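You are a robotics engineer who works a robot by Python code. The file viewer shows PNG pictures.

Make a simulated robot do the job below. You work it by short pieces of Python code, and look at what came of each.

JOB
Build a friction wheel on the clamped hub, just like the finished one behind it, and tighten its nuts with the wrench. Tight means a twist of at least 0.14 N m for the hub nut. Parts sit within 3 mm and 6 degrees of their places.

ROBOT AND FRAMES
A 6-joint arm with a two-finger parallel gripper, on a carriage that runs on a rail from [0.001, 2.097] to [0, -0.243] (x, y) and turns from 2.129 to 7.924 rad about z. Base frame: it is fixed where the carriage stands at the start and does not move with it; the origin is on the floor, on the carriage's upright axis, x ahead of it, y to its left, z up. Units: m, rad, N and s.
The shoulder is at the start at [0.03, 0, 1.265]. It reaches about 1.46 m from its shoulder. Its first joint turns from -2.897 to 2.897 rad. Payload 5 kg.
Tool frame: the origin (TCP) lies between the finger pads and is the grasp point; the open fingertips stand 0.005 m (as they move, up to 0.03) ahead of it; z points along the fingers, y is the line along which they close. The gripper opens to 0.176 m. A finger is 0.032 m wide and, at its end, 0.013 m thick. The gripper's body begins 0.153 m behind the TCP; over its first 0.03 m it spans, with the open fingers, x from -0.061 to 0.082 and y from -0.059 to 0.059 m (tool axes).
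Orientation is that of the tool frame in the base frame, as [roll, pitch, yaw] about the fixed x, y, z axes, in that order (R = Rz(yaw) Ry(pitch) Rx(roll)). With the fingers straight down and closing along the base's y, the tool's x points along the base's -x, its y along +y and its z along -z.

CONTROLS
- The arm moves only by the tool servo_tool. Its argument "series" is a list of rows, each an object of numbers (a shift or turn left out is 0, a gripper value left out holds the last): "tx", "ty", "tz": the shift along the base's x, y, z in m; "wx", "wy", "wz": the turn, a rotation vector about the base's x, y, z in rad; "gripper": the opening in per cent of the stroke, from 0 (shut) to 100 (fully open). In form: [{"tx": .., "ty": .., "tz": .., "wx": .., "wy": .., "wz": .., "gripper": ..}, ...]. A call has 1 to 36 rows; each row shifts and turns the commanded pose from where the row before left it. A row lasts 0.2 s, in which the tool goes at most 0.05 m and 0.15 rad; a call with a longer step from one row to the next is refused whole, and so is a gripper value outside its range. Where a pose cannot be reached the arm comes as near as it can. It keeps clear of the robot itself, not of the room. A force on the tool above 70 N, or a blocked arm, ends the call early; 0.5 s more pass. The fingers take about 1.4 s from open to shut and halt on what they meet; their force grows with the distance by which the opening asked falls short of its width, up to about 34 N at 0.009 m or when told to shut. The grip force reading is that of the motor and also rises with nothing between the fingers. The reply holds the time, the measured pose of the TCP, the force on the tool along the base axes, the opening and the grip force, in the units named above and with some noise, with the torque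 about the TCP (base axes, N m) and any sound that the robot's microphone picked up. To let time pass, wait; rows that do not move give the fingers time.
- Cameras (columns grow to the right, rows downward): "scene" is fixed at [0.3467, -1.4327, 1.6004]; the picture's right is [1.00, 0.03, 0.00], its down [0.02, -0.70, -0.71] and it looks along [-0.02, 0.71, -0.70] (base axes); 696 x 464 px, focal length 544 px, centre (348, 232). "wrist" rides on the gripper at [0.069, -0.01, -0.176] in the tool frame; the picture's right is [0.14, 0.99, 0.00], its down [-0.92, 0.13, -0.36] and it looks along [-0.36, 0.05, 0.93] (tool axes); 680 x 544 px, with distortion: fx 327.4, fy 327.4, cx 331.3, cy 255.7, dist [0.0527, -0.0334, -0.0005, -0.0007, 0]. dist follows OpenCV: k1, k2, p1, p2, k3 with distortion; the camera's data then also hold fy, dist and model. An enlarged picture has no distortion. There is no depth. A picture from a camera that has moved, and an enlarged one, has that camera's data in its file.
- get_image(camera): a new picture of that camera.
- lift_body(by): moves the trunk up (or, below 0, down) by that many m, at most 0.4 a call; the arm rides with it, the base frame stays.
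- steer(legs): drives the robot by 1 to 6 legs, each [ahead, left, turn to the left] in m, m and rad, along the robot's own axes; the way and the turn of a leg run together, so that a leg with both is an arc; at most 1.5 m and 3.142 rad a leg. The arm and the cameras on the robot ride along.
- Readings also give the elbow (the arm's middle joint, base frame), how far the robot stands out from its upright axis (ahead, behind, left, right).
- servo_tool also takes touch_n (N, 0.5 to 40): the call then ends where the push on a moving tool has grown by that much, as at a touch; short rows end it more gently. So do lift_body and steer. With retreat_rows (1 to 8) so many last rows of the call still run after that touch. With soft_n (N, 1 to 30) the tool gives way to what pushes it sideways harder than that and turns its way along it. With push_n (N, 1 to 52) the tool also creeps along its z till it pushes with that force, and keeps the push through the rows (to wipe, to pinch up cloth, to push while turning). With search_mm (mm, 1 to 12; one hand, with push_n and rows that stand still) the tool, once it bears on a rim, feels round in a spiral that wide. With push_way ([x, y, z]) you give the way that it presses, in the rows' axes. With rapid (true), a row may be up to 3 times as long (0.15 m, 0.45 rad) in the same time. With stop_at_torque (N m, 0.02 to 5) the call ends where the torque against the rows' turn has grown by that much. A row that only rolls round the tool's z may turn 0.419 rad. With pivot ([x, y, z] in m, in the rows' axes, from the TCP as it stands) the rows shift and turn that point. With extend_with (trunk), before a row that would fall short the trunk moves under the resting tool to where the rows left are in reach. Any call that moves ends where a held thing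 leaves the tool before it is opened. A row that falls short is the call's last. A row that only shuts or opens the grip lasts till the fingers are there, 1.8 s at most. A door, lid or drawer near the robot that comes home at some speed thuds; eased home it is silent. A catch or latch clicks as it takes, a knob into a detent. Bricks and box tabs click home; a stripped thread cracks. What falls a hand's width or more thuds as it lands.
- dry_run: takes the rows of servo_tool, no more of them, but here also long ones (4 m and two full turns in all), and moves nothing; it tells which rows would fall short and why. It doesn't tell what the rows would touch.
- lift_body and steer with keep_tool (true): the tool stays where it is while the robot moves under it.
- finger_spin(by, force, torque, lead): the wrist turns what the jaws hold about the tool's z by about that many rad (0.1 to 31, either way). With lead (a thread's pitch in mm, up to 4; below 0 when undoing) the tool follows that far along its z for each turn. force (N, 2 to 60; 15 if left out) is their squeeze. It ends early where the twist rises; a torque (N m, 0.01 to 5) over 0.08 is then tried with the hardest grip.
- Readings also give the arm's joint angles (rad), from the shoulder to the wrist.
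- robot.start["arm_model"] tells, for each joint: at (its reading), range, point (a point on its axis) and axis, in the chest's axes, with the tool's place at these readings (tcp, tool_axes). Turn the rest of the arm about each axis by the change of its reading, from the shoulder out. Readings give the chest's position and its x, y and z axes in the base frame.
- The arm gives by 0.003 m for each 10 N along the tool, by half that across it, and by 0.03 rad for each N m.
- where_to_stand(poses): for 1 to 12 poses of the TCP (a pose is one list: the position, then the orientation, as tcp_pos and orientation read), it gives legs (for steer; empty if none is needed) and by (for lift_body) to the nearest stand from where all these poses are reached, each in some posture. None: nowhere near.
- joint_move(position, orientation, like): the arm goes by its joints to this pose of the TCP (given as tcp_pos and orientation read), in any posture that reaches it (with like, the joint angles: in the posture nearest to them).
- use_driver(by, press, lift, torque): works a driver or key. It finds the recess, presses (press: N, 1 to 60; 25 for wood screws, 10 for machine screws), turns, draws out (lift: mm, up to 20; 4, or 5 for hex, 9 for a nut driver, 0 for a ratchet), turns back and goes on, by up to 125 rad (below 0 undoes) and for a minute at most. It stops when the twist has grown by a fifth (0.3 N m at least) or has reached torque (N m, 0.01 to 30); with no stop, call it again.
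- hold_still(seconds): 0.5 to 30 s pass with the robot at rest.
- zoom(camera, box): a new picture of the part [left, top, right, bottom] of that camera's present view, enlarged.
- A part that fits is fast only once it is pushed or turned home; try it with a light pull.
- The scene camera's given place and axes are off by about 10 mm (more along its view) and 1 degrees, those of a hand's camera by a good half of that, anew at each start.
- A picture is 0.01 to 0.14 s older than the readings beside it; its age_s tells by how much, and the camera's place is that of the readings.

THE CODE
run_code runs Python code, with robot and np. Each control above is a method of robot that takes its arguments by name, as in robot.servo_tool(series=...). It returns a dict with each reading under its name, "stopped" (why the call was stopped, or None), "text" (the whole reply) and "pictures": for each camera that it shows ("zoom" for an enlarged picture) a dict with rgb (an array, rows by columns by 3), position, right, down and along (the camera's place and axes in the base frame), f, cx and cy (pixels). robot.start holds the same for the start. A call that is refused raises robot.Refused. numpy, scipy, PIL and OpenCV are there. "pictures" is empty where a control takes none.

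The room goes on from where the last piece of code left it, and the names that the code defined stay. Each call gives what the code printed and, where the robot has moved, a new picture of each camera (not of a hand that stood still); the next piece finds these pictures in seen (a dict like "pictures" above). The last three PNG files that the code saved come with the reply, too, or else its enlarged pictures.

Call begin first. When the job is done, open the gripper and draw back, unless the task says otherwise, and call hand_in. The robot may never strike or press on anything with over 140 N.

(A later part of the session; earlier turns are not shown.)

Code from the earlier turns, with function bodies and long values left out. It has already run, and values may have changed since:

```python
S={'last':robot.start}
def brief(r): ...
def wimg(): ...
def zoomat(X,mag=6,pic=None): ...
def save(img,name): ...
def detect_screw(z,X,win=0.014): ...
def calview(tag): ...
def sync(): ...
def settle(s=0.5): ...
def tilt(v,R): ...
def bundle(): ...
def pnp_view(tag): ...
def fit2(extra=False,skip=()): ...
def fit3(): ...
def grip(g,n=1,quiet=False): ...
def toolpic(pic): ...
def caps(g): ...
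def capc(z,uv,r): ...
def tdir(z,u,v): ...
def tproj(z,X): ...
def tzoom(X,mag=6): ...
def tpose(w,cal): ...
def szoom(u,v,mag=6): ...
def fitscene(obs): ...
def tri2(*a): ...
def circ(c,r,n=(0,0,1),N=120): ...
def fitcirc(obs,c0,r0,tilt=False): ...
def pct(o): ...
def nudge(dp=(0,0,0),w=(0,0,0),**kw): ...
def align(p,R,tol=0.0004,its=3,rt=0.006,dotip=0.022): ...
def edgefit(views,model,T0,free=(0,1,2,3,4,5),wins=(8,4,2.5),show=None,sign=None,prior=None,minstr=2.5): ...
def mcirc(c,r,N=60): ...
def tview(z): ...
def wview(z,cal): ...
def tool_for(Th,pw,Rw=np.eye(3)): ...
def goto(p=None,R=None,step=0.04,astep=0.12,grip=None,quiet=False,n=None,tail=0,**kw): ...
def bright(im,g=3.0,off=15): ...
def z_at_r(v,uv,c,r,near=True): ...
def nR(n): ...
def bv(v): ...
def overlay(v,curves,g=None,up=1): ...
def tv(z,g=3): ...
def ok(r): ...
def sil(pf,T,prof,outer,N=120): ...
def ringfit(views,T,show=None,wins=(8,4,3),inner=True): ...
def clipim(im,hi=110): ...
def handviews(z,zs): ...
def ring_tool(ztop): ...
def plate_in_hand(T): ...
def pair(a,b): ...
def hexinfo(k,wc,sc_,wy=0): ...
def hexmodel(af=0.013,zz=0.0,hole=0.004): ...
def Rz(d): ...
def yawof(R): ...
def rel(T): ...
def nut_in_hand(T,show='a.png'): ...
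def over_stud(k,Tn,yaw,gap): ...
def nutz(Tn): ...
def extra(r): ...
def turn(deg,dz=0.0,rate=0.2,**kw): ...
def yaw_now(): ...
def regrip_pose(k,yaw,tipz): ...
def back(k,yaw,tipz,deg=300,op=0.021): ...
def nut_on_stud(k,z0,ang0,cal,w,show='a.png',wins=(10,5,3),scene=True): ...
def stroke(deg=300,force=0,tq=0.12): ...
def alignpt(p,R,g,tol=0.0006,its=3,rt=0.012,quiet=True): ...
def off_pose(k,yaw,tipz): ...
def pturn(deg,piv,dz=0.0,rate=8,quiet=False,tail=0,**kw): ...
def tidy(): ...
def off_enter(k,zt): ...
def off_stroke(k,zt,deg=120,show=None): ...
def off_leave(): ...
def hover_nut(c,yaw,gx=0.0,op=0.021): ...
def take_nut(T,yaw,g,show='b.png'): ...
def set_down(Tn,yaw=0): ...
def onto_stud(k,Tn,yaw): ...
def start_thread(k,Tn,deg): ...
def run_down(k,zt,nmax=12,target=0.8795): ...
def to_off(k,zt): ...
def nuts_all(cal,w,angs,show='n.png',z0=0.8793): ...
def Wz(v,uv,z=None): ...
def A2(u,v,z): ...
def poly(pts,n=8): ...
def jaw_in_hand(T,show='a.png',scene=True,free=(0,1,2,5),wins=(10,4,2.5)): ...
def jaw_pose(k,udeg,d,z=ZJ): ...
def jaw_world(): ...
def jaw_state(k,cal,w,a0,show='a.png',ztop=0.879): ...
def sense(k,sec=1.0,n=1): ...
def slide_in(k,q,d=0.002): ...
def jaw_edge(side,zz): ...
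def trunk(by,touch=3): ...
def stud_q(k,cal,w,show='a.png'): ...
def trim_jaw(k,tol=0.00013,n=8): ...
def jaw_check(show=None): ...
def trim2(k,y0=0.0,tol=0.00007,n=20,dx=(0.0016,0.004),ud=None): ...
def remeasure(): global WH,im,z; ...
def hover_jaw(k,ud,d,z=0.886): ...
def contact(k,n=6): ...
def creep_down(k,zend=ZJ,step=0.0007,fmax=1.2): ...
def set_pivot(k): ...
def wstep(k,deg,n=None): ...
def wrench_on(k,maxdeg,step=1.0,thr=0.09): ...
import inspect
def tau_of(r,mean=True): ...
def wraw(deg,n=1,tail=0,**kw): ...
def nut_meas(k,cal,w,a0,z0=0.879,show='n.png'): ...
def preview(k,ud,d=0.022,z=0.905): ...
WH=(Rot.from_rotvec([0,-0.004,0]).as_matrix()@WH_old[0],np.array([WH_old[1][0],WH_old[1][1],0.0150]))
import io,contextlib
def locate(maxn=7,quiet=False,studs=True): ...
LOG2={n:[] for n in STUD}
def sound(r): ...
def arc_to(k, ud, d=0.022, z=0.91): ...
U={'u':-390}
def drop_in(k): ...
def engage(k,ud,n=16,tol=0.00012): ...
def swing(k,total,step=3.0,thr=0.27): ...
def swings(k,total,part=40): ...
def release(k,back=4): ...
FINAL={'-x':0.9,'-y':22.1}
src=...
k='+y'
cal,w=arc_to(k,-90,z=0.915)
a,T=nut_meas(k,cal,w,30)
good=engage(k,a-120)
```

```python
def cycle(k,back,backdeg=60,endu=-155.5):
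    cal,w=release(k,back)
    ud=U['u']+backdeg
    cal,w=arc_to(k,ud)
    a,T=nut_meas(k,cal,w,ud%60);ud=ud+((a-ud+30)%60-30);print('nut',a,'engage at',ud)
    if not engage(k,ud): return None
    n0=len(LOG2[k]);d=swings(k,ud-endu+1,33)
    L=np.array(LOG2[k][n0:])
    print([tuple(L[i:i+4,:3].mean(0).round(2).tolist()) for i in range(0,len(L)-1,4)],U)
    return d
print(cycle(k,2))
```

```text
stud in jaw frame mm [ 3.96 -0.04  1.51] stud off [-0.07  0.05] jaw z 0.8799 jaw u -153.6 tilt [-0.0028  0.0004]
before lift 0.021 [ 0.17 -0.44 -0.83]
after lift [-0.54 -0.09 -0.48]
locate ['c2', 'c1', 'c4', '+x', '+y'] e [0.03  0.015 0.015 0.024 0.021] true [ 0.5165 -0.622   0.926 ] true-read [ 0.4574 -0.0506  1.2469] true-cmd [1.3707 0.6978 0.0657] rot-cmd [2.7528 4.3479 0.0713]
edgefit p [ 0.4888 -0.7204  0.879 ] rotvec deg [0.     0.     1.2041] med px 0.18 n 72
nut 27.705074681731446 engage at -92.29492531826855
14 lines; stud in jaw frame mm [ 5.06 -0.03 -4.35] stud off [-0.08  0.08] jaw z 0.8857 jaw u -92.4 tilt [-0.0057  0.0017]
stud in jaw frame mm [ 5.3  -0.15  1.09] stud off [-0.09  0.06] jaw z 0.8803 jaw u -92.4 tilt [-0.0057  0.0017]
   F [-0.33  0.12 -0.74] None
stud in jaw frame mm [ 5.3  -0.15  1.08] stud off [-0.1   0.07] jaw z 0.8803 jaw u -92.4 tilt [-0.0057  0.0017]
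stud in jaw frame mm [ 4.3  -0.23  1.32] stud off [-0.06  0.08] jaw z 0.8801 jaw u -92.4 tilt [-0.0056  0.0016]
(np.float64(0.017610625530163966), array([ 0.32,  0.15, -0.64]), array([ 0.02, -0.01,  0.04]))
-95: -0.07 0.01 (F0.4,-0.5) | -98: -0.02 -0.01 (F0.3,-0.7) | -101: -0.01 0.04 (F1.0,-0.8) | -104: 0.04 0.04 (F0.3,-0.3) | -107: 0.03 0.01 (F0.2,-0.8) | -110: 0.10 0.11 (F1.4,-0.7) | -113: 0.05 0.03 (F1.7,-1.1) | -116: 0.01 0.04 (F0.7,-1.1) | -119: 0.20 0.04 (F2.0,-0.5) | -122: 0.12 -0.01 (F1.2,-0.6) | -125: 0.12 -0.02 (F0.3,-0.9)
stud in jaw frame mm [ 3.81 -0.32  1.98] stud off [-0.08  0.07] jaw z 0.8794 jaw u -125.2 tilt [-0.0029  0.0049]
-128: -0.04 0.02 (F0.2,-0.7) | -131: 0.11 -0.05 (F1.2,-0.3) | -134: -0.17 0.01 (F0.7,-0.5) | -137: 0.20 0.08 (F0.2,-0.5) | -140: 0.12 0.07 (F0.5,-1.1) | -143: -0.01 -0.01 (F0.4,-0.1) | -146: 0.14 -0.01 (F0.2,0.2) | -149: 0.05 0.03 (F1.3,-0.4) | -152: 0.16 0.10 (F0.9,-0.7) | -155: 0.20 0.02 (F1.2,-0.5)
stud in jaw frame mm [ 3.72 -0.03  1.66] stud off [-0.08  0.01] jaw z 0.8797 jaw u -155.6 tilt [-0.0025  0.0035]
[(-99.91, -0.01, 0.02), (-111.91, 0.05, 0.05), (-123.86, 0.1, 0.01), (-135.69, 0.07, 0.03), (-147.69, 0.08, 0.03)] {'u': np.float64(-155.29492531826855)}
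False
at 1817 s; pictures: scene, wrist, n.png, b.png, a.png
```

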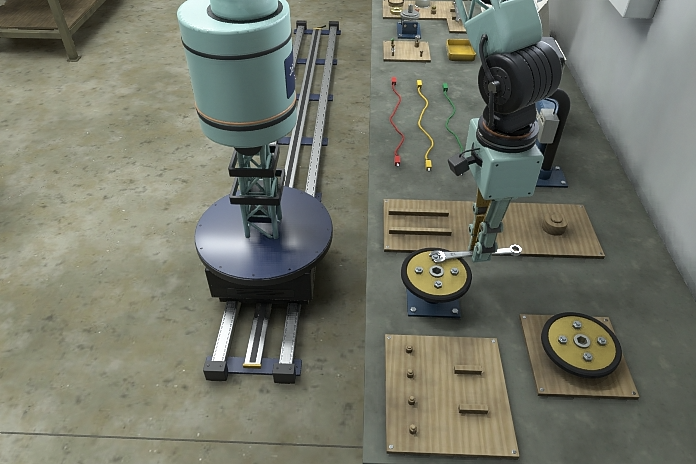

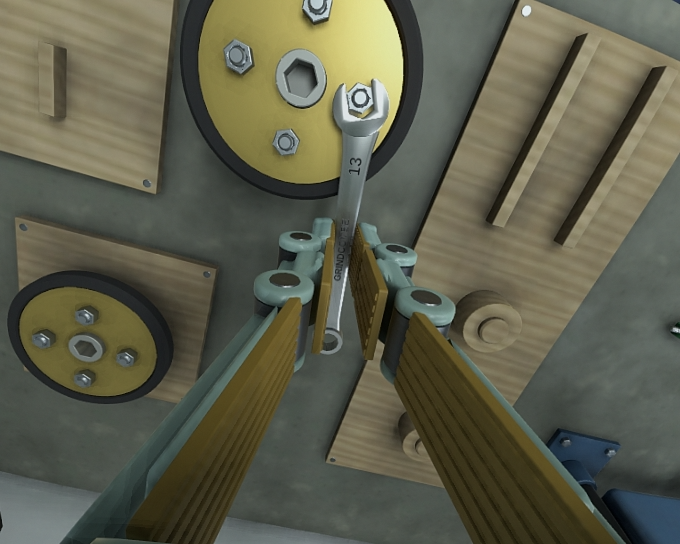

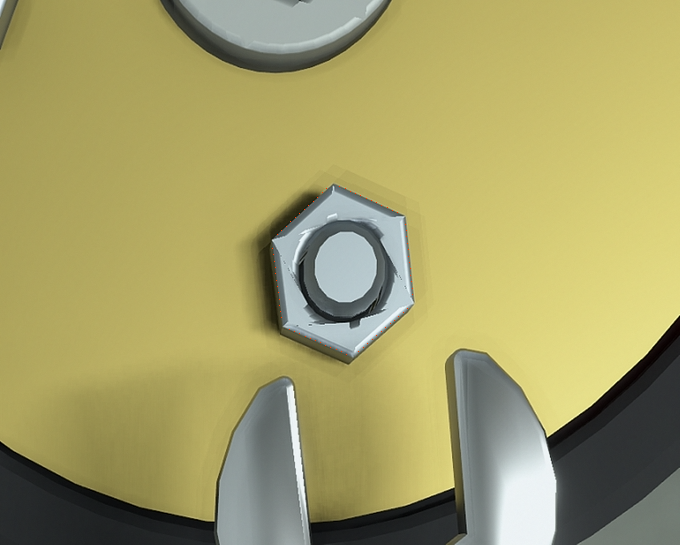

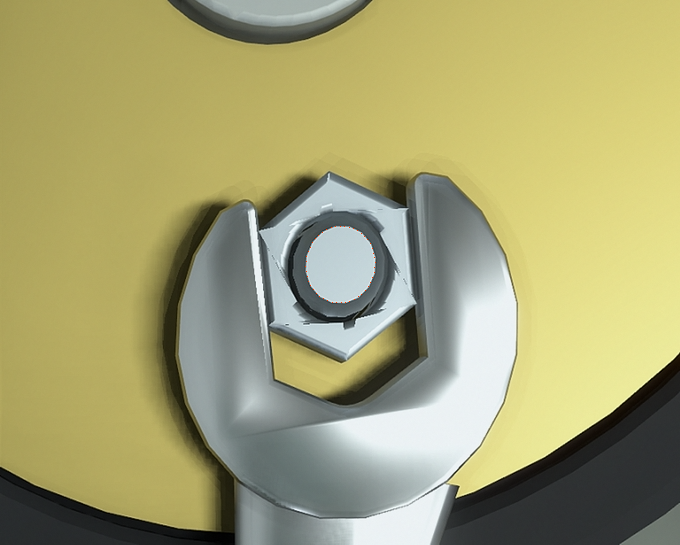

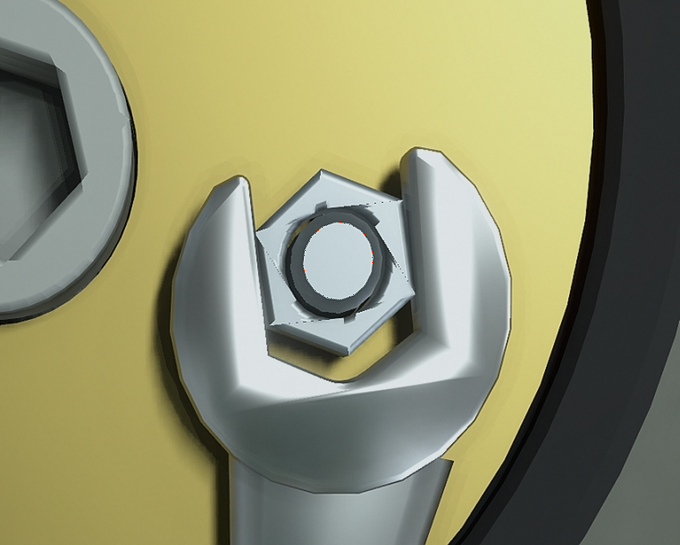

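```python
print(cycle(k,4))
```

```text
stud in jaw frame mm [ 3.2  -0.05  1.81] stud off [-0.07  0.06] jaw z 0.8796 jaw u -151.7 tilt [ 0.0068 -0.0008]
before lift -0.01 [-0.03  0.12 -0.67]
after lift [-0.31  0.36 -0.38]
locate ['c2', 'c1', 'c4', '+x', '+y'] e [0.019 0.012 0.013 0.031 0.018] true [ 0.5113 -0.6206  0.9254] true-read [ 0.7896 -0.3801  1.1367] true-cmd [ 0.3896  1.6122 -0.3471] rot-cmd [-3.4508  2.1593  0.8537]
edgefit p [ 0.4888 -0.7204  0.879 ] rotvec deg [ 0.      0.     -1.1336] med px 0.34 n 72
nut 27.57147411356021 engage at -92.42852588643979
6 lines; stud in jaw frame mm [ 5.43 -0.23 -4.6 ] stud off [-0.07  0.08] jaw z 0.886 jaw u -92.7 tilt [ 0.0023 -0.0008]
stud in jaw frame mm [ 5.5  -0.08 -2.51] stud off [-0.06  0.04] jaw z 0.8839 jaw u -92.7 tilt [0.0028 0.0052]
   F [0.07 0.27 1.52] None
stud in jaw frame mm [ 5.5  -0.08 -2.51] stud off [-0.05  0.04] jaw z 0.8839 jaw u -92.7 tilt [0.0028 0.0052]
stud in jaw frame mm [ 5.52 -0.09 -2.5 ] stud off [-0.09  0.07] jaw z 0.8839 jaw u -92.7 tilt [0.0029 0.0052]
  drop [-0.23 -0.14  1.39]
stud in jaw frame mm [ 5.53 -0.08 -2.49] stud off [-0.06  0.06] jaw z 0.8839 jaw u -92.7 tilt [0.0031 0.0048]
  drop [-0.22  0.29  1.48]
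stud in jaw frame mm [ 5.7  -0.54 -0.78] stud off [-0.06  0.03] jaw z 0.8822 jaw u -92.9 tilt [ 0.003  -0.0008]
  drop [-1.48 -0.21 -0.98]
stud in jaw frame mm [ 5.61 -0.55  0.96] stud off [-0.07  0.06] jaw z 0.8804 jaw u -92.7 tilt [ 0.0025 -0.0008]
   F [-0.7   0.14 -0.8 ] None
stud in jaw frame mm [ 5.61 -0.55  0.96] stud off [-0.07  0.06] jaw z 0.8804 jaw u -92.7 tilt [ 0.0025 -0.0007]
stud in jaw frame mm [ 4.13 -0.54  1.24] stud off [-0.07  0.08] jaw z 0.8802 jaw u -92.8 tilt [ 0.0024 -0.0009]
(np.float64(-0.048154626141123924), array([-0.38,  0.06, -0.67]), array([-0.01,  0.03, -0.08]))
-96: -0.03 -0.03 (F0.4,-0.6) | -99: 0.07 0.01 (F1.3,-0.7) | -102: -0.01 0.07 (F1.0,-0.5) | -105: 0.24 0.01 (F1.9,-0.9) | -108: -0.03 0.15 (F1.1,-1.1) | -111: 0.03 0.13 (F1.1,-0.5) | -114: 0.22 -0.02 (F0.9,-0.2) | -117: 0.09 0.04 (F2.3,-0.5) | -120: 0.26 -0.02 (F1.6,-0.3) | -123: 0.25 0.22 (F3.6,-0.1) | -126: 0.18 0.06 (F1.0,-0.9)
stud in jaw frame mm [ 3.64 -0.18  1.44] stud off [-0.06  0.06] jaw z 0.88 jaw u -125.3 tilt [-0.0027 -0.0025]
-128: 0.22 0.16 (F1.7,-0.6) | -131: 0.29 0.20 (F1.3,-0.6) | -134: 0.17 0.14 (F1.4,-0.7) | -137: 0.18 0.03 (F0.9,-1.1) | -140: 0.26 0.10 (F0.4,-1.2) | -143: 0.25 0.13 (F0.9,-0.5) | -146: 0.23 0.23 (F1.6,-1.3) | -149: 0.16 0.20 (F1.5,-0.4) | -152: 0.38 0.28 (F1.2,-0.2) | -155: 0.22 0.16 (F0.5,0.3)
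stud in jaw frame mm [3.81 0.06 1.55] stud off [-0.07 -0.01] jaw z 0.8799 jaw u -155.4 tilt [-0.0016 -0.0008]
[(-100.25, 0.07, 0.02), (-112.25, 0.08, 0.07), (-124.15, 0.23, 0.1), (-135.83, 0.22, 0.12), (-147.83, 0.26, 0.21)] {'u': np.float64(-155.4285258864398)}
False
at 1871 s; pictures: scene, wrist, n.png, b.png, a.png
```

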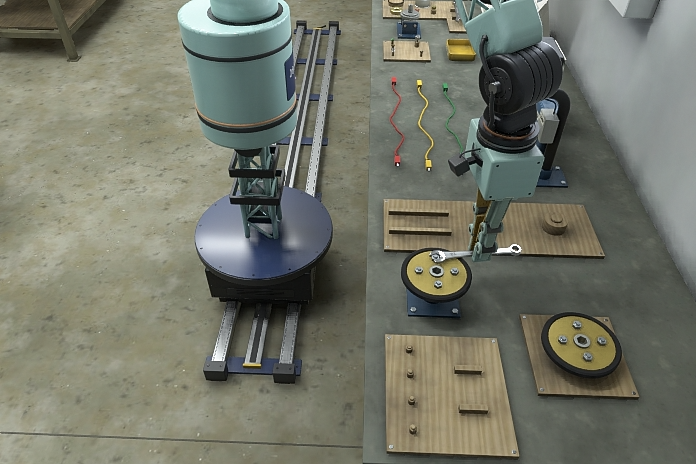

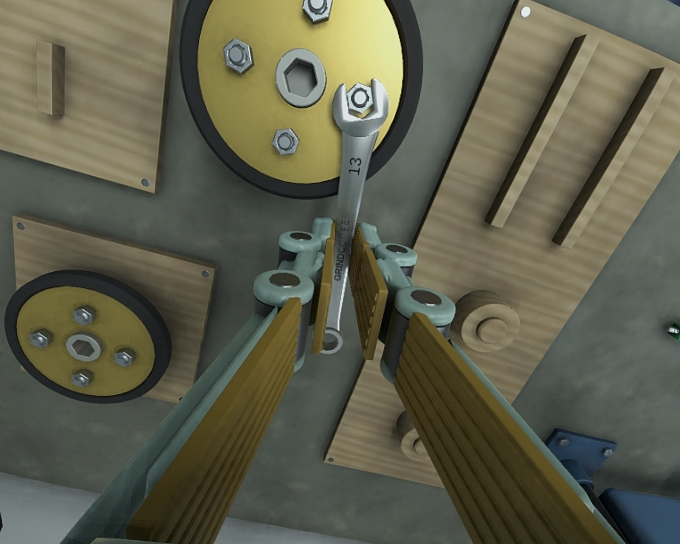

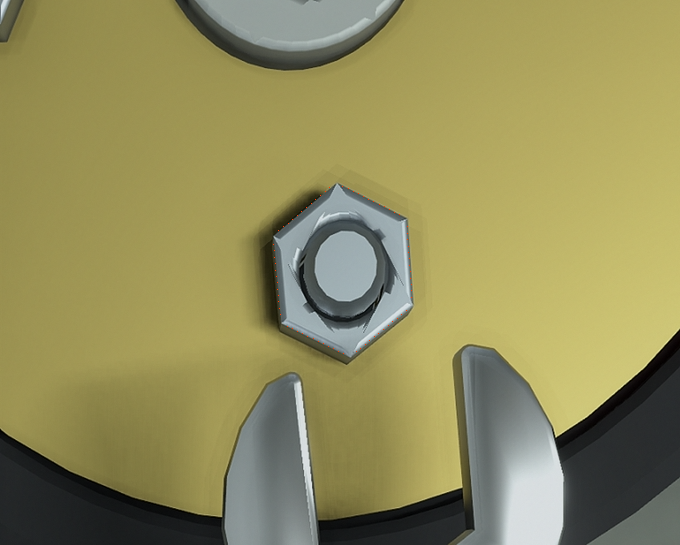

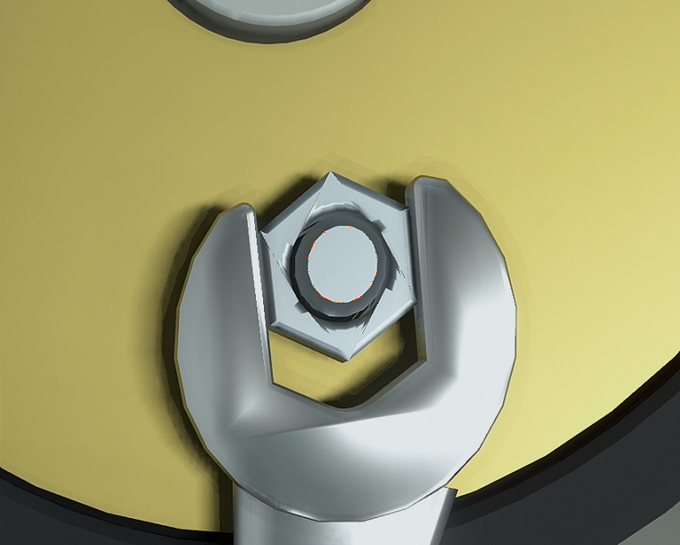

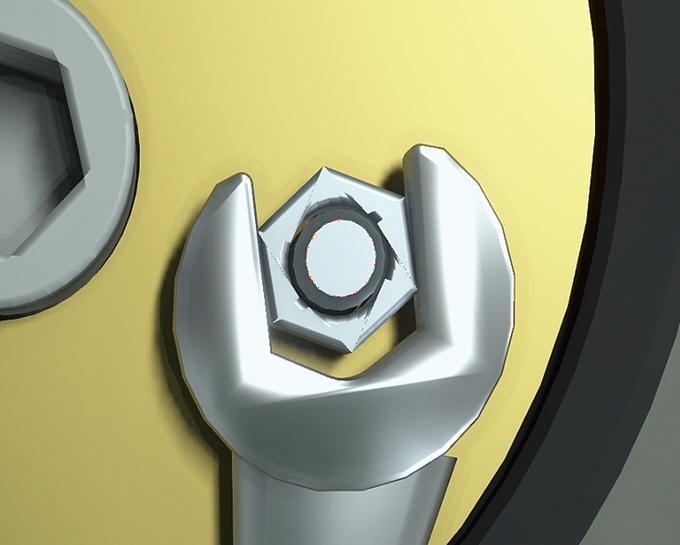

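```python
set_pivot(k);swing(k,3);swing(k,3)
cal,w=release(k,6)
cal,w=arc_to(k,-125)
a,T=nut_meas(k,cal,w,22);print('+y',a);FINAL['+y']=a
k='+x'
cal,w=arc_to(k,-126.7)
a,T=nut_meas(k,cal,w,53.3);print('+x',a)
WH_old=(WH[0].copy(),WH[1].copy());print('old',WH[1],WH[0][:,2])
remeasure()
print((WH[1]-WH_old[1])*1000)
```

```text
-158: 0.16 0.15 (F1.9,0.0)
-161: 0.19 0.07 (F0.2,-0.5)
stud in jaw frame mm [ 2.39 -0.16  1.88] stud off [-0.08  0.04] jaw z 0.8795 jaw u -155.8 tilt [-0.      0.0003]
before lift 0.007 [-0.01 -0.04 -0.47]
after lift [ 0.43  0.12 -0.5 ]
locate ['c4', 'c3', 'b2', 'c1', 'c2', 'b4', 'a3'] e [0.026 0.006 0.019 0.022 0.02  0.036 0.016] true [ 0.5628 -0.6509  0.9267] true-read [-0.4687 -0.0269  1.5883] true-cmd [ 0.583  -0.0051 -0.4516] rot-cmd [ 1.7762 -2.604   1.6537]
edgefit p [ 0.4887 -0.7204  0.879 ] rotvec deg [0.     0.     0.4892] med px 0.18 n 72
+y 22.489151412830022
locate ['b2', 'c4', 'b4', 'a3', 'c1', 'c2'] e [0.009 0.016 0.022 0.017 0.006 0.004] true [ 0.5955 -0.6837  0.9249] true-read [ 0.3333 -0.218   2.0009] true-cmd [-0.2155  0.7445 -1.3299] rot-cmd [-0.4098  2.141   3.9691]
edgefit p [ 0.5203 -0.7518  0.879 ] rotvec deg [0.     0.     0.4547] med px 0.26 n 60
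+x 53.754749011752295
old [ 0.0804 -0.0017  0.015 ] [-0.0096  0.0027 -0.9999]
edgefit p [ 0.0815 -0.0018  0.0149] rotvec deg [0. 0. 0.] med px 0.9 n 259
1 [6.7  6.74 6.74 6.76 6.72 6.7  6.74 6.58 6.72 6.56 6.56] slope deg -0.95 y at 2mm 6.7
-1 [-6.66 -6.66 -6.62 -6.66 -6.66 -6.66 -6.66 -6.66 -6.68 -6.68 -6.66] slope deg -0.14 y at 2mm -6.658
WH [ 0.0815 -0.0019  0.0149] [-0.0111  0.0027 -0.9999]
[ 1.0954 -0.1191 -0.1164]
at 1884 s; pictures: scene, wrist, n.png, a.png
```

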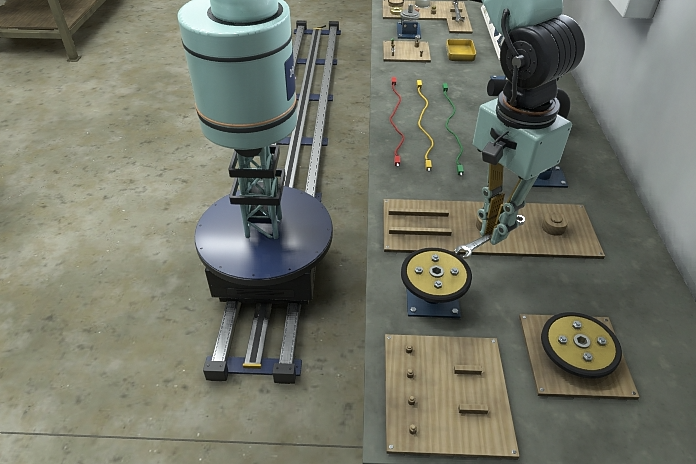

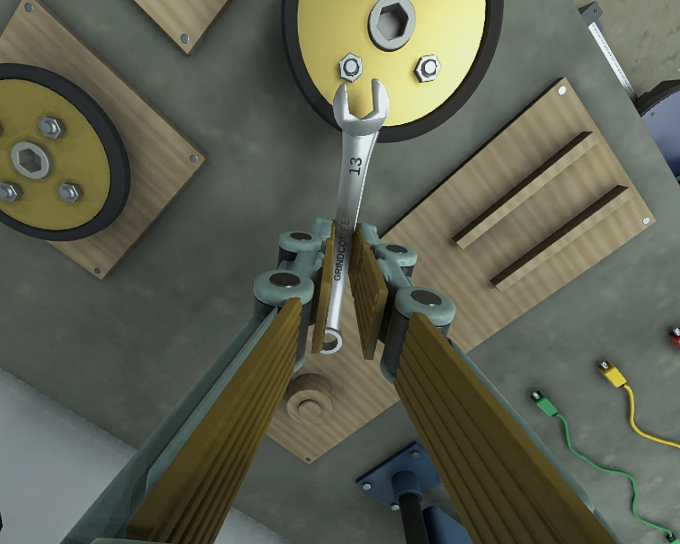

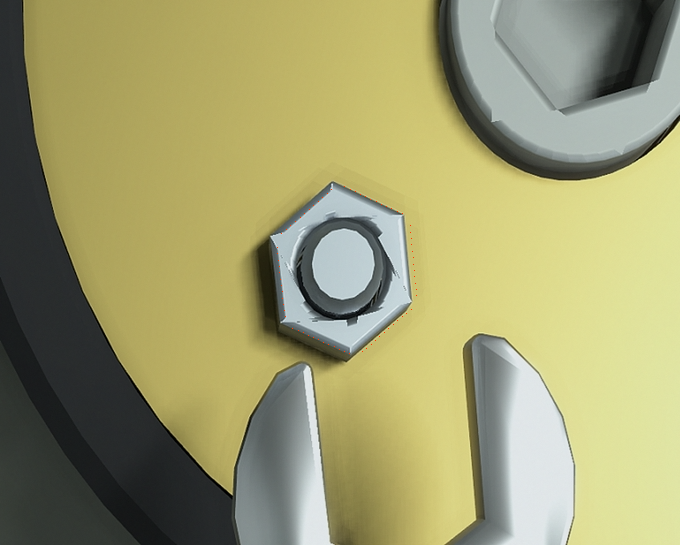

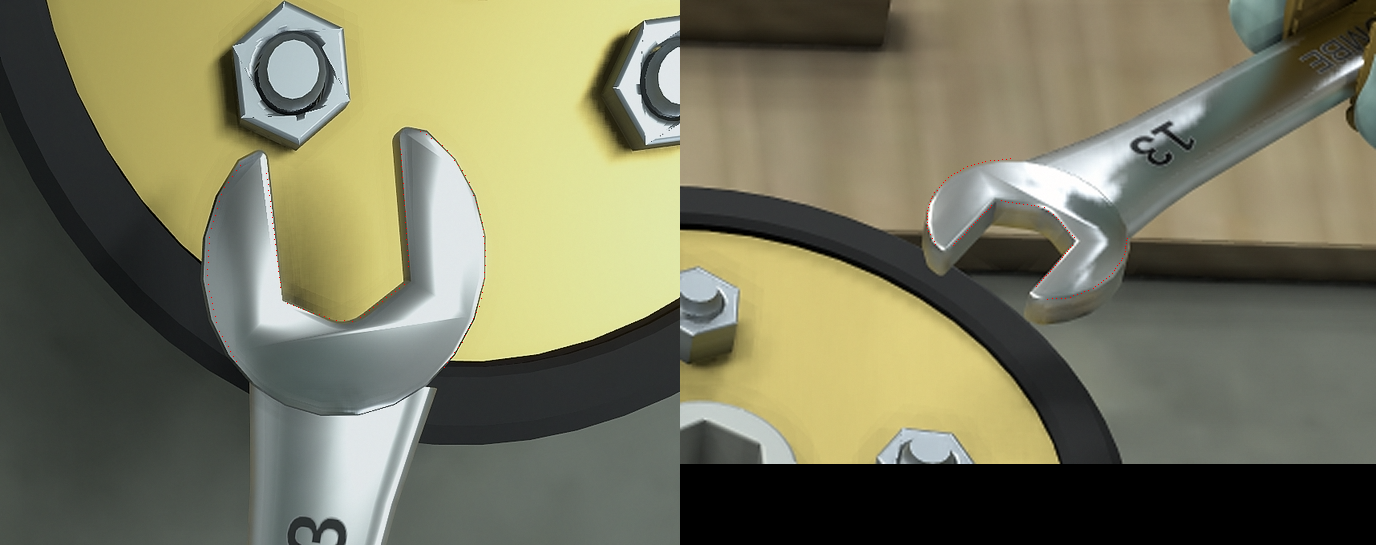

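```python
def drop_in(k,y0=-0.00005):
    cal,w=locate(maxn=5,quiet=True);q=stud_q(k,cal,w,None)
    Fj,Tj=contact(k,2);sg=np.sign(q[1]-y0)
    for i in range(8):
        Rj,Oj=jaw_world()
        r=nudge(Rj[:,1]*0.0003*sg,quiet=True);tau,F,T=sense(k,0.7,1)
        cal,w=locate(maxn=5,quiet=True);q=stud_q(k,cal,w,None);print('  drop',F.round(2))
        if F[2]<-0.2: return True
        if F[2]>2.5: nudge([0,0,0.002],quiet=True);return False
        if (q[1]-y0)*sg<-0.0002: sg=-sg
    return False
def engage(k,ud,n=16,tol=0.0001,y0=-0.00005):
    buf=io.StringIO()
    with contextlib.redirect_stdout(buf):
        preview(k,ud,0.005,0.897)
        hover_jaw(k,ud,0.005)
        q=trim2(k,y0,tol=tol,dx=(0.0043,0.006),n=n)
        if q is None: q=trim2(k,y0,tol=0.00025,dx=(0.0043,0.006),n=n)
    L=buf.getvalue().strip().split('\n');print(len(L),'lines;',L[-1])
    if q is None: print('trim failed');return False
    for att in range(3):
        buf=io.StringIO()
        with contextlib.redirect_stdout(buf):
            good=creep_down(k,fmax=1.0 if att==0 else 1.5)
        L=buf.getvalue().strip().split('\n');print('\n'.join(L[-2:]))
        if good: break
        if not drop_in(k,y0): print('drop failed');return False
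    if not good: print('creep failed');return False
    cal,w=locate(quiet=True);q=stud_q(k,cal,w,None);Rj,Oj=jaw_world()
    r=nudge(Rj[:,0]*(q[0]-0.0037)+Rj[:,1]*(q[1]-y0)*0.7+[0,0,0.8798-Oj[2]],quiet=True);settle(0.6)
    cal,w=locate(quiet=True);q=stud_q(k,cal,w,'a.png');set_pivot(k);U['u']=ud
    print(sense(k,0.6,1));return True
good=engage(k,-126.5);print(good)
if good:
    print(swings(k,45,24),U)
    L=np.array(LOG2[k]);print([tuple(L[i:i+4,:3].mean(0).round(2).tolist()) for i in range(0,len(L)-1,4)],U)
```

```text
22 lines; stud in jaw frame mm [ 5.33 -0.15 -4.73] stud off [-0.05  0.06] jaw z 0.8861 jaw u -126.6 tilt [-0.003   0.0024]
stud in jaw frame mm [ 5.6  -0.06  1.28] stud off [-0.06  0.09] jaw z 0.8801 jaw u -126.6 tilt [-0.003   0.0027]
   F [ 0.03  0.21 -0.68] None
stud in jaw frame mm [ 5.6  -0.06  1.28] stud off [-0.06  0.08] jaw z 0.8801 jaw u -126.6 tilt [-0.003   0.0027]
stud in jaw frame mm [3.52 0.09 1.63] stud off [-0.02  0.09] jaw z 0.8798 jaw u -126.5 tilt [-0.0031  0.0027]
(np.float64(-0.02970937007156657), array([ 0.36, -0.31, -1.03]), array([-0.02, -0.01,  0.01]))
True
-130: 0.11 0.06 (F0.6,-0.6) | -133: 0.06 -0.03 (F2.1,-0.9) | -136: 0.09 -0.00 (F0.8,-0.9) | -139: -0.05 -0.02 (F0.4,-0.8) | -142: 0.14 -0.07 (F1.8,-1.0) | -145: -0.05 0.01 (F1.7,-0.3) | -148: -0.04 0.00 (F1.3,-0.8) | -151: 0.01 0.02 (F0.4,-0.7)
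stud in jaw frame mm [3.05 0.07 1.88] stud off [-0.06  0.06] jaw z 0.8795 jaw u -150.4 tilt [ 0.0013 -0.0021]
-153: 0.11 0.04 (F2.0,-1.3) | -156: 0.09 0.01 (F1.6,-0.1) | -159: 0.11 0.05 (F1.7,-0.4) | -162: 0.07 0.03 (F1.7,-2.0) | -165: 0.22 0.10 (F1.6,-0.9) | -168: 0.23 0.04 (F1.7,-0.4) | -171: 0.13 0.12 (F1.7,-1.5)
stud in jaw frame mm [2.99 0.19 1.74] stud off [-0.01  0.08] jaw z 0.8797 jaw u -171.2 tilt [-0.0043 -0.0003]
False {'u': -171.5}
[(-134.04, 0.05, 0.0), (-146.04, 0.01, -0.01), (-157.86, 0.09, 0.03), (-168.36, 0.19, 0.08)] {'u': -171.5}
at 1937 s; pictures: scene, wrist, b.png, a.png
```

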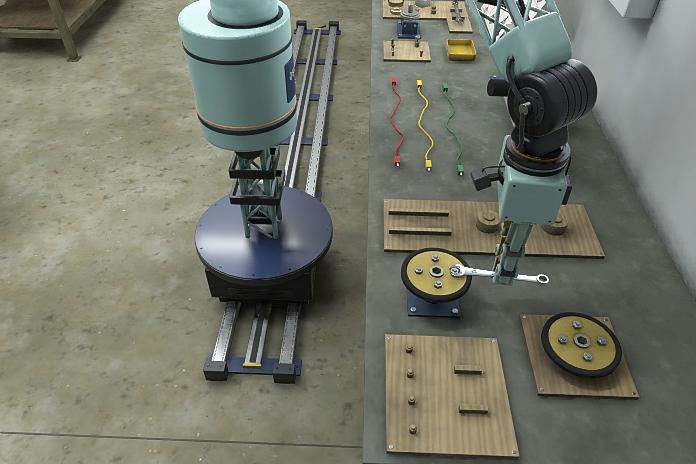

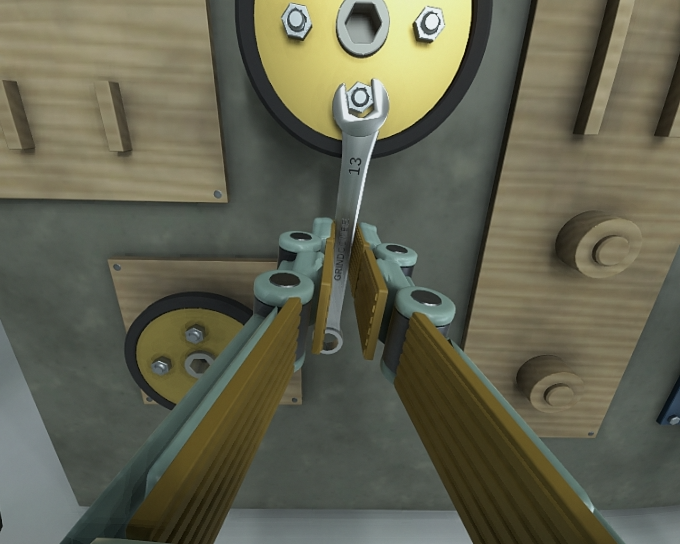

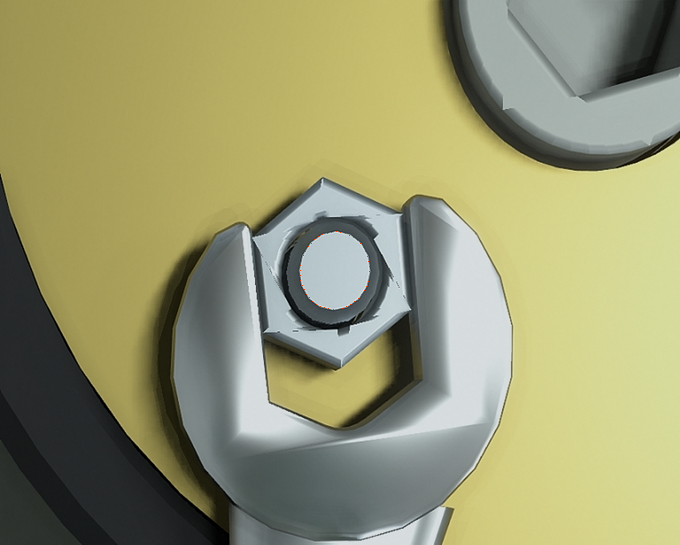

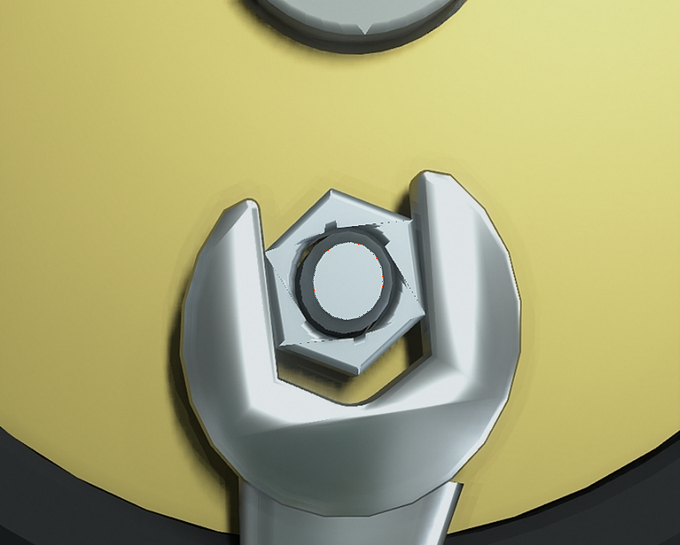

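```python
n0=len(LOG2[k])
print(swings(k,72,24),U)
L=np.array(LOG2[k][n0:]);print([tuple(L[i:i+4,:3].mean(0).round(2).tolist()) for i in range(0,len(L)-1,4)],U)
```

```text
-174: 0.19 0.05 (F1.3,-0.4) | -177: 0.30 0.09 (F1.9,-1.2) | -180: 0.02 -0.02 (F1.1,-0.6) | -183: 0.18 -0.02 (F0.9,-0.1) | -186: 0.18 0.09 (F3.0,0.4) | -189: 0.15 0.19 (F5.0,0.4) | -192: 0.27 0.13 (F4.3,0.2) | -195: 0.28 0.09 (F1.2,-0.3)
stud in jaw frame mm [3.14 0.3  2.21] stud off [-0.06  0.01] jaw z 0.8792 jaw u 164.7 tilt [0.0003 0.0001]
162: 0.15 0.08 (F2.8,0.2) | 159: 0.13 0.09 (F2.7,0.1) | 156: 0.25 0.19 (F1.8,-0.1) | 153: 0.07 0.10 (F1.7,-0.2) | 150: 0.28 0.20 (F3.0,-0.0) | 147: 0.13 0.13 (F2.5,0.1) | 144: 0.31 0.10 (F2.8,0.6) | 141: 0.36 0.26 (F1.4,-0.2)
stud in jaw frame mm [3.04 0.31 2.14] stud off [-0.02  0.06] jaw z 0.8793 jaw u 140.7 tilt [-0.0039 -0.003 ]
138: 1.33 1.40 (F7.1,-1.7) | TIGHT
stud in jaw frame mm [3.17 1.47 2.4 ] stud off [-0.04  0.03] jaw z 0.879 jaw u 139.1 tilt [-0.0015  0.0031]
True {'u': -222.5}
[(-178.69, 0.17, 0.02), (-190.69, 0.22, 0.12), (157.18, 0.15, 0.12), (145.18, 0.27, 0.17)] {'u': -222.5}
at 1955 s; pictures: scene, wrist, a.png
```

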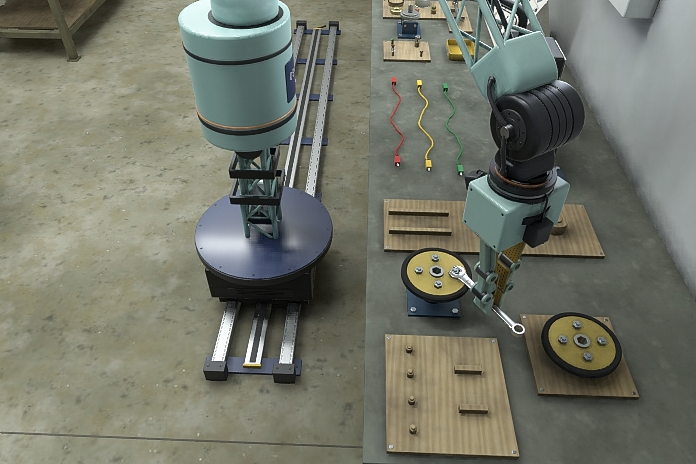

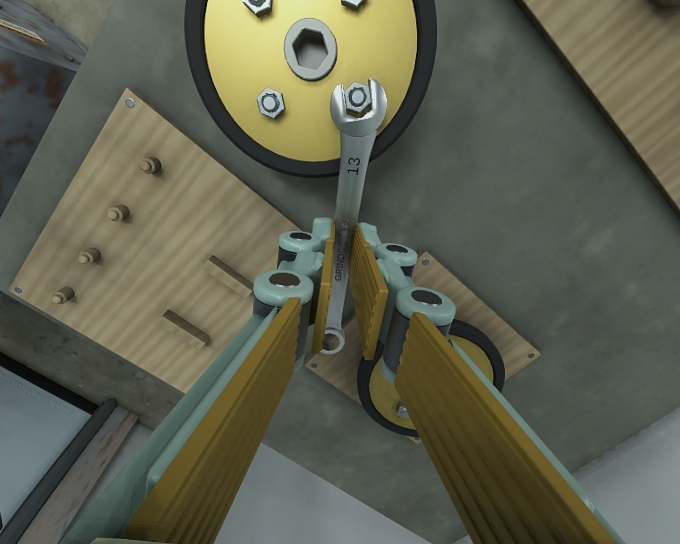

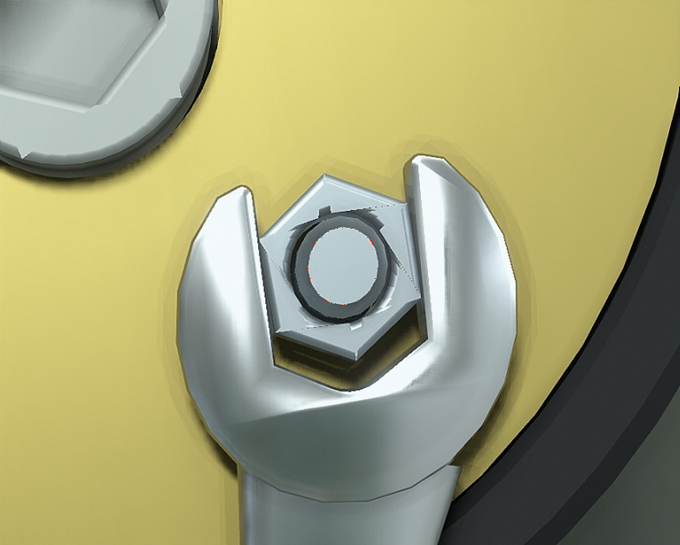

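```python
r=settle(0.5);print(r['text']);print(tau_of(r))
for i in range(7):
    r=wraw(1,1,2);U['u']+=1;print(round(S['ang']),np.round(tau_of(r),2),sound(r))
cal,w=locate();q=stud_q(k,cal,w,'a.png')
```

```text
t: 1955.2
tcp_pos: [0.5712, -0.8207, 0.8943]
orientation: [3.137, 0.016, 2.154]
ft_force: [7.6, 3.0, -1.9]
mean force: [6.96, 3.12, -1.34]
ft_torque: [-0.02, -0.24, 0.94]
opening: 0.0135
gripper_force: 33.2
joint angles: [0.99, 1.049, 0.0, 1.211, 0.007, 0.864, -0.007]
elbow: [0.3504, -0.4868, 1.4925]
trunk travel left (down, up): [-0.172, 0.178]
robot x, y, heading: [-0.0014, -0.0014, 0.002]
stands out: [0.64, 0.247, 2.327, 0.888]
chest position: [0.0001, -0.0, 1.2053]
chest axes: [[1.0, 0.0001, -0.0002], [-0.0001, 1.0, -0.0001], [0.0002, 0.0001, 1.0]]
(np.float64(1.5726449621862002), np.float64(7.515711106933485), np.float64(0.94))
139 [1.11 5.89 0.61] []
140 [0.56 2.74 0.33] []
141 [0.18 0.27 0.16] []
142 [-0.01 -0.87  0.06] []
143 [ 0.03 -1.04  0.12] []
144 [ 0.01 -1.22  0.11] []
145 [ 0.03 -1.27  0.14] []
locate ['a4', 'b4', 'a2', '+x', '-y'] e [0.011 0.002 0.025 0.033 0.008] true [ 0.5756 -0.8158  0.8954] true-read [0.0722 1.6741 1.3595] true-cmd [-0.1865  0.9095 -1.4011] rot-cmd [-2.9208  4.5186  5.7168]
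stud in jaw frame mm [2.75 0.25 1.87] stud off [0.01 0.05] jaw z 0.8795 jaw u 144.7 tilt [0.0015 0.0019]
at 1960 s; pictures: scene, wrist, a.png
```

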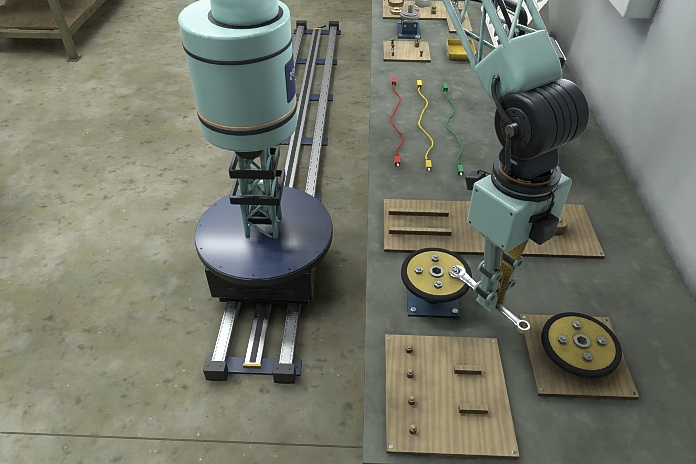

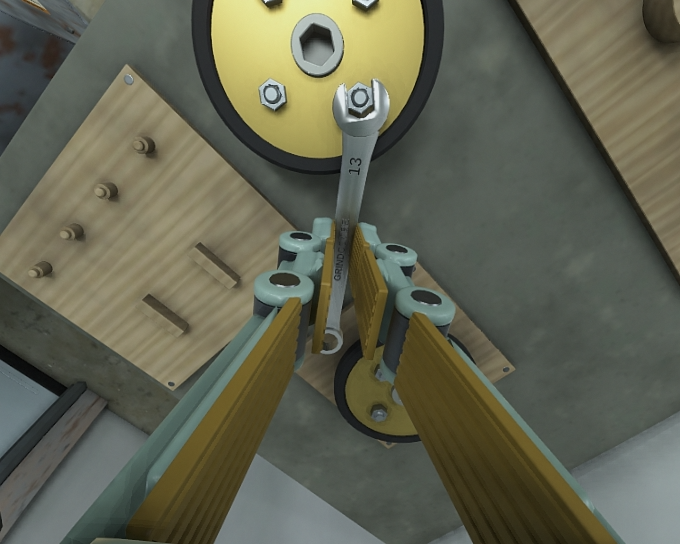

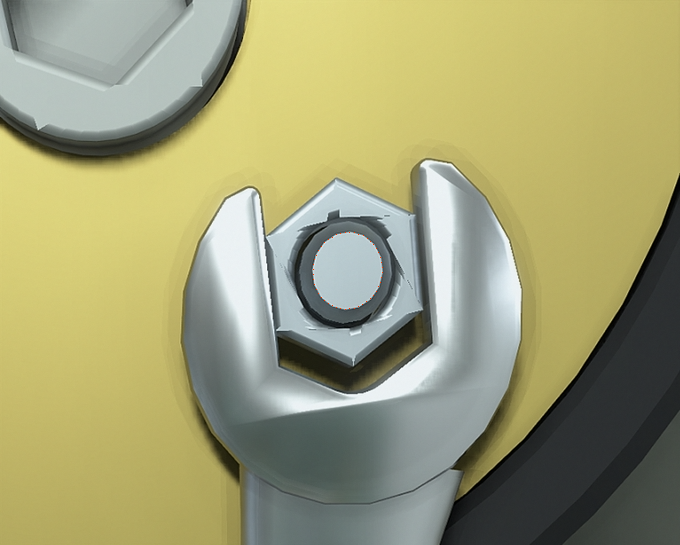

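```python
cal,w=release(k,0)
cal,w=arc_to(k,-170)
a,T=nut_meas(k,cal,w,25,z0=0.8783);print('+x',a);FINAL['+x']=a
k='+y'
cal,w=arc_to(k,-97.5)
a,T=nut_meas(k,cal,w,22.5,z0=0.8784);print('+y',a)
WH_old=(WH[0].copy(),WH[1].copy());print('old',WH[1],WH[0][:,2])
remeasure()
print((WH[1]-WH_old[1])*1000)
```

```text
stud in jaw frame mm [2.84 0.27 2.13] stud off [0.02 0.03] jaw z 0.8793 jaw u 144.6 tilt [0.0007 0.0012]
before lift 0.004 [-0.26 -0.71 -0.7 ]
after lift [-0.28  0.28 -0.82]
locate ['a3', 'b1', 'b3', 'c4'] e [0.005 0.011 0.014 0.004] true [ 0.6239 -0.7554  0.9254] true-read [0.2507 0.195  0.9312] true-cmd [ 0.1851  0.2331 -1.0805] rot-cmd [ 2.9942 -0.6138 -1.568 ]
edgefit p [ 0.5205 -0.7523  0.8783] rotvec deg [ 0.      0.     -0.4914] med px 0.22 n 72
+x 24.50864785742144
locate ['c2', 'c1', 'c4', 'c3', 'b2'] e [0.035 0.019 0.031 0.007 0.024] true [ 0.5228 -0.6229  0.9261] true-read [-0.7708  0.5127  0.8819] true-cmd [ 0.9746  0.4834 -0.7907] rot-cmd [ 1.7281 -1.0458  2.466 ]
edgefit p [ 0.4887 -0.7204  0.8784] rotvec deg [0.     0.     0.1923] med px 0.24 n 72
+y 22.692251412428003
old [ 0.0815 -0.0019  0.0149] [-0.0111  0.0027 -0.9999]
edgefit p [ 0.0817 -0.0019  0.0149] rotvec deg [0. 0. 0.] med px 0.5 n 264
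1 [6.72 6.66 6.54 6.54 6.66 6.74 6.72 6.64 6.7  6.66 6.72] slope deg 0.39 y at 2mm 6.657
-1 [-7.46 -7.46 -6.74 -6.72 -6.72 -6.72 -6.72 -6.64 -6.72 -6.72 -6.64] slope deg 3.79 y at 2mm -6.908
WH [ 0.0817 -0.0018  0.0149] [-0.0108  0.0027 -0.9999]
[0.1837 0.1059 0.0197]
at 1975 s; pictures: scene, wrist, n.png, a.png
```

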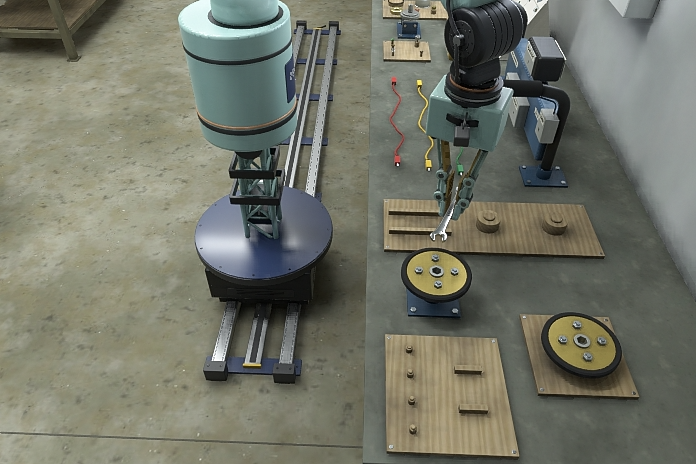

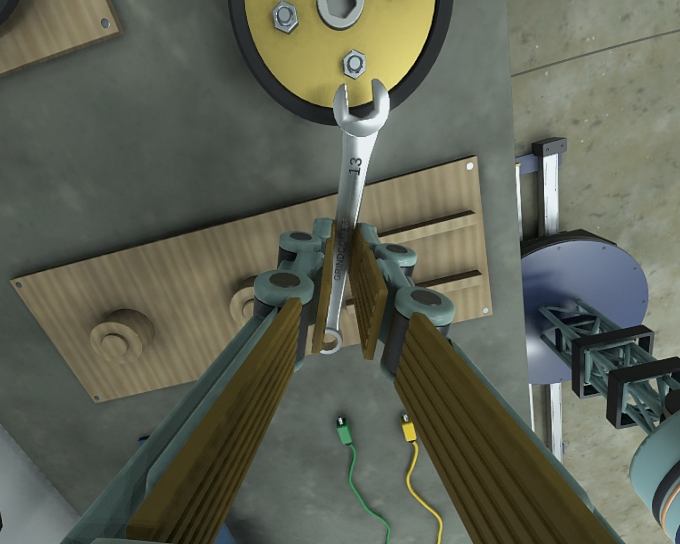

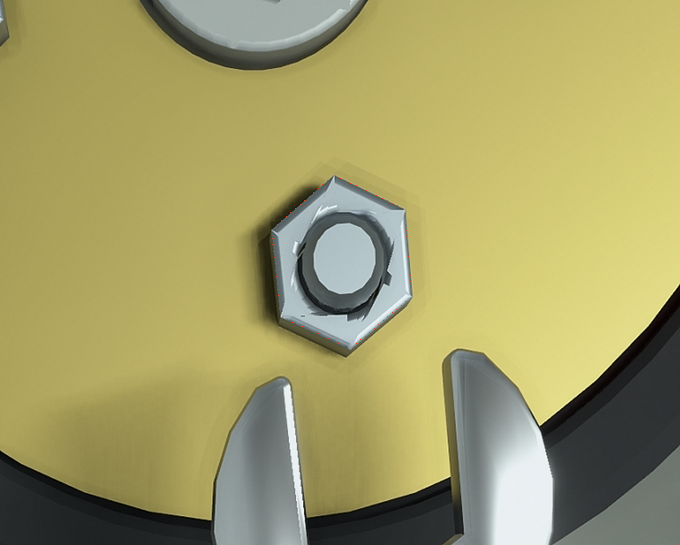

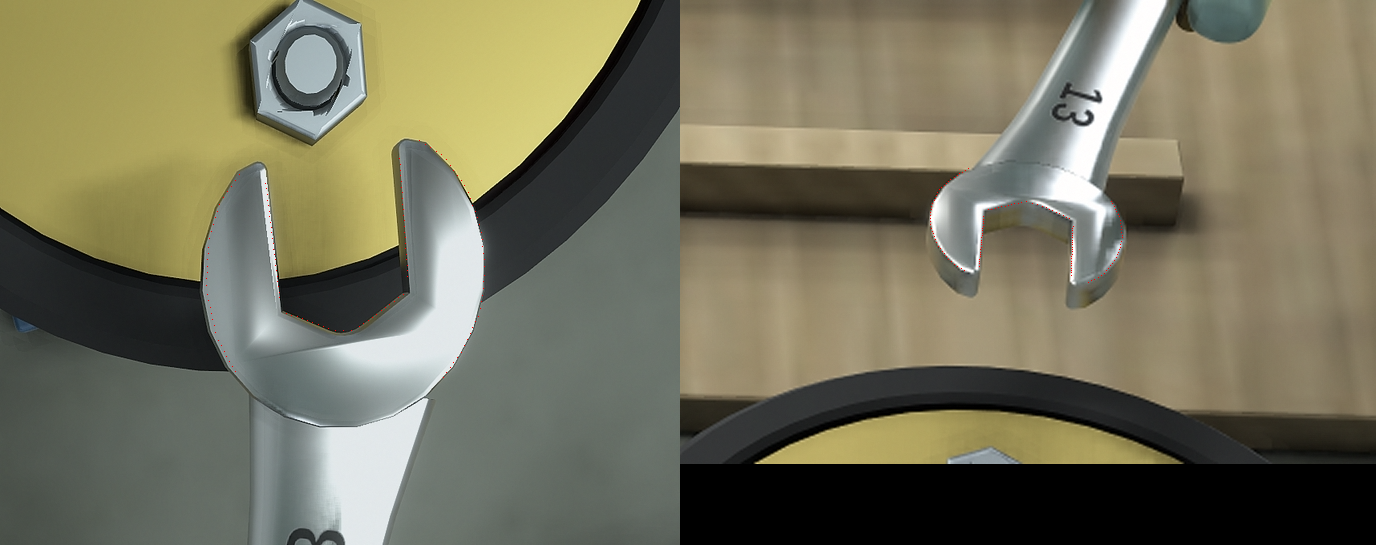

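```python
WH=(WH[0],WH[1]+WH[0]@[0,0.00011,0])
def to_stop(k,maxdeg,step=1.0):
    a0=S['ang'];out=[];done=False;set_pivot(k);a0=S['ang'];i=0
    while a0-S['ang']<maxdeg-1e-6:
        r=wraw(-step,1);s=sound(r);r2=settle(0.5);t1,f1,z1=tau_of(r2);s+=sound(r2);U['u']-=step;i+=1
        F=np.array(r2['mean force']);out.append(f'{S["ang"]:.0f}: {tau_of(r,False)[0]:.2f} {t1:.2f}')
        if s: out.append(str(s));done=True;break
        if np.linalg.norm(F)>9 or abs(F[2]+0.7)>2.5: out.append(f'big force {F}');done=True;break
        if t1>0.3:
            t=[tau_of(settle(0.7))[0] for j in range(3)];out.append(f'held {np.round(t,2)}')
            if np.mean(t[1:])>0.28: done=True;out.append('STOPPED FIRM');break
    print(' | '.join(out));cal,w=locate(quiet=True);stud_q(k,cal,w,'a.png');return done
good=engage(k,-97.4);print(good)
if good: print(to_stop(k,30),U)
```

```text
15 lines; stud in jaw frame mm [ 4.63  0.01 -4.14] stud off [-0.06  0.08] jaw z 0.8855 jaw u -97.3 tilt [-0.0005  0.001 ]
stud in jaw frame mm [ 4.37 -0.23  1.16] stud off [-0.08  0.07] jaw z 0.8802 jaw u -97.3 tilt [-0.0005  0.0011]
   F [ 0.09 -0.06 -0.67] None
stud in jaw frame mm [ 4.37 -0.23  1.16] stud off [-0.09  0.07] jaw z 0.8802 jaw u -97.3 tilt [-0.0005  0.0011]
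stud in jaw frame mm [4.24 0.15 1.63] stud off [-0.07  0.05] jaw z 0.8798 jaw u -97.5 tilt [-0.0027  0.0017]
(np.float64(-0.047385683551619276), array([ 1.45, -0.04, -0.98]), array([ 0.  , -0.02,  0.07]))
True
-98: -0.03 -0.01 | -99: 0.09 -0.01 | -100: -0.03 0.00 | -101: 0.27 0.24 | -102: 0.25 0.15 | -103: 0.34 0.15 | -104: 0.37 0.10 | -105: 0.27 0.16 | -106: 0.31 0.26 | -107: 0.35 0.22 | -108: 0.35 0.25 | -109: 0.28 0.30 | held [0.09 0.14 0.02] | -110: 0.42 0.18 | -111: 0.35 0.07 | -112: 0.40 0.25 | -113: 0.29 0.23 | -114: 0.40 0.35 | held [0.19 0.17 0.11] | -115: 0.22 0.34 | held [0.16 0.25 0.2 ] | -116: 0.46 0.34 | held [0.09 0.17 0.09] | -117: 0.44 0.33 | held [ 0.16  0.03 -0.01] | -118: 0.38 0.18 | -119: 0.32 0.33 | held [0.08 0.03 0.03] | -120: 0.39 0.35 | held [0.21 0.21 0.13] | -121: 0.36 0.38 | held [0.23 0.12 0.07] | -122: 0.49 0.28 | -123: 0.47 0.45 | held [0.19 0.17 0.11] | -124: 0.55 0.27 | -125: 0.45 0.36 | held [0.14 0.05 0.05] | -126: 0.47 0.30 | held [0.23 0.2  0.1 ] | -127: 0.53 0.30 | held [0.21 0.12 0.18]
stud in jaw frame mm [4.07 0.17 1.58] stud off [-0.06  0.06] jaw z 0.8798 jaw u -127.5 tilt [0.0044 0.0034]
False {'u': -127.4}
at 2059 s; pictures: scene, wrist, b.png, a.png
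```

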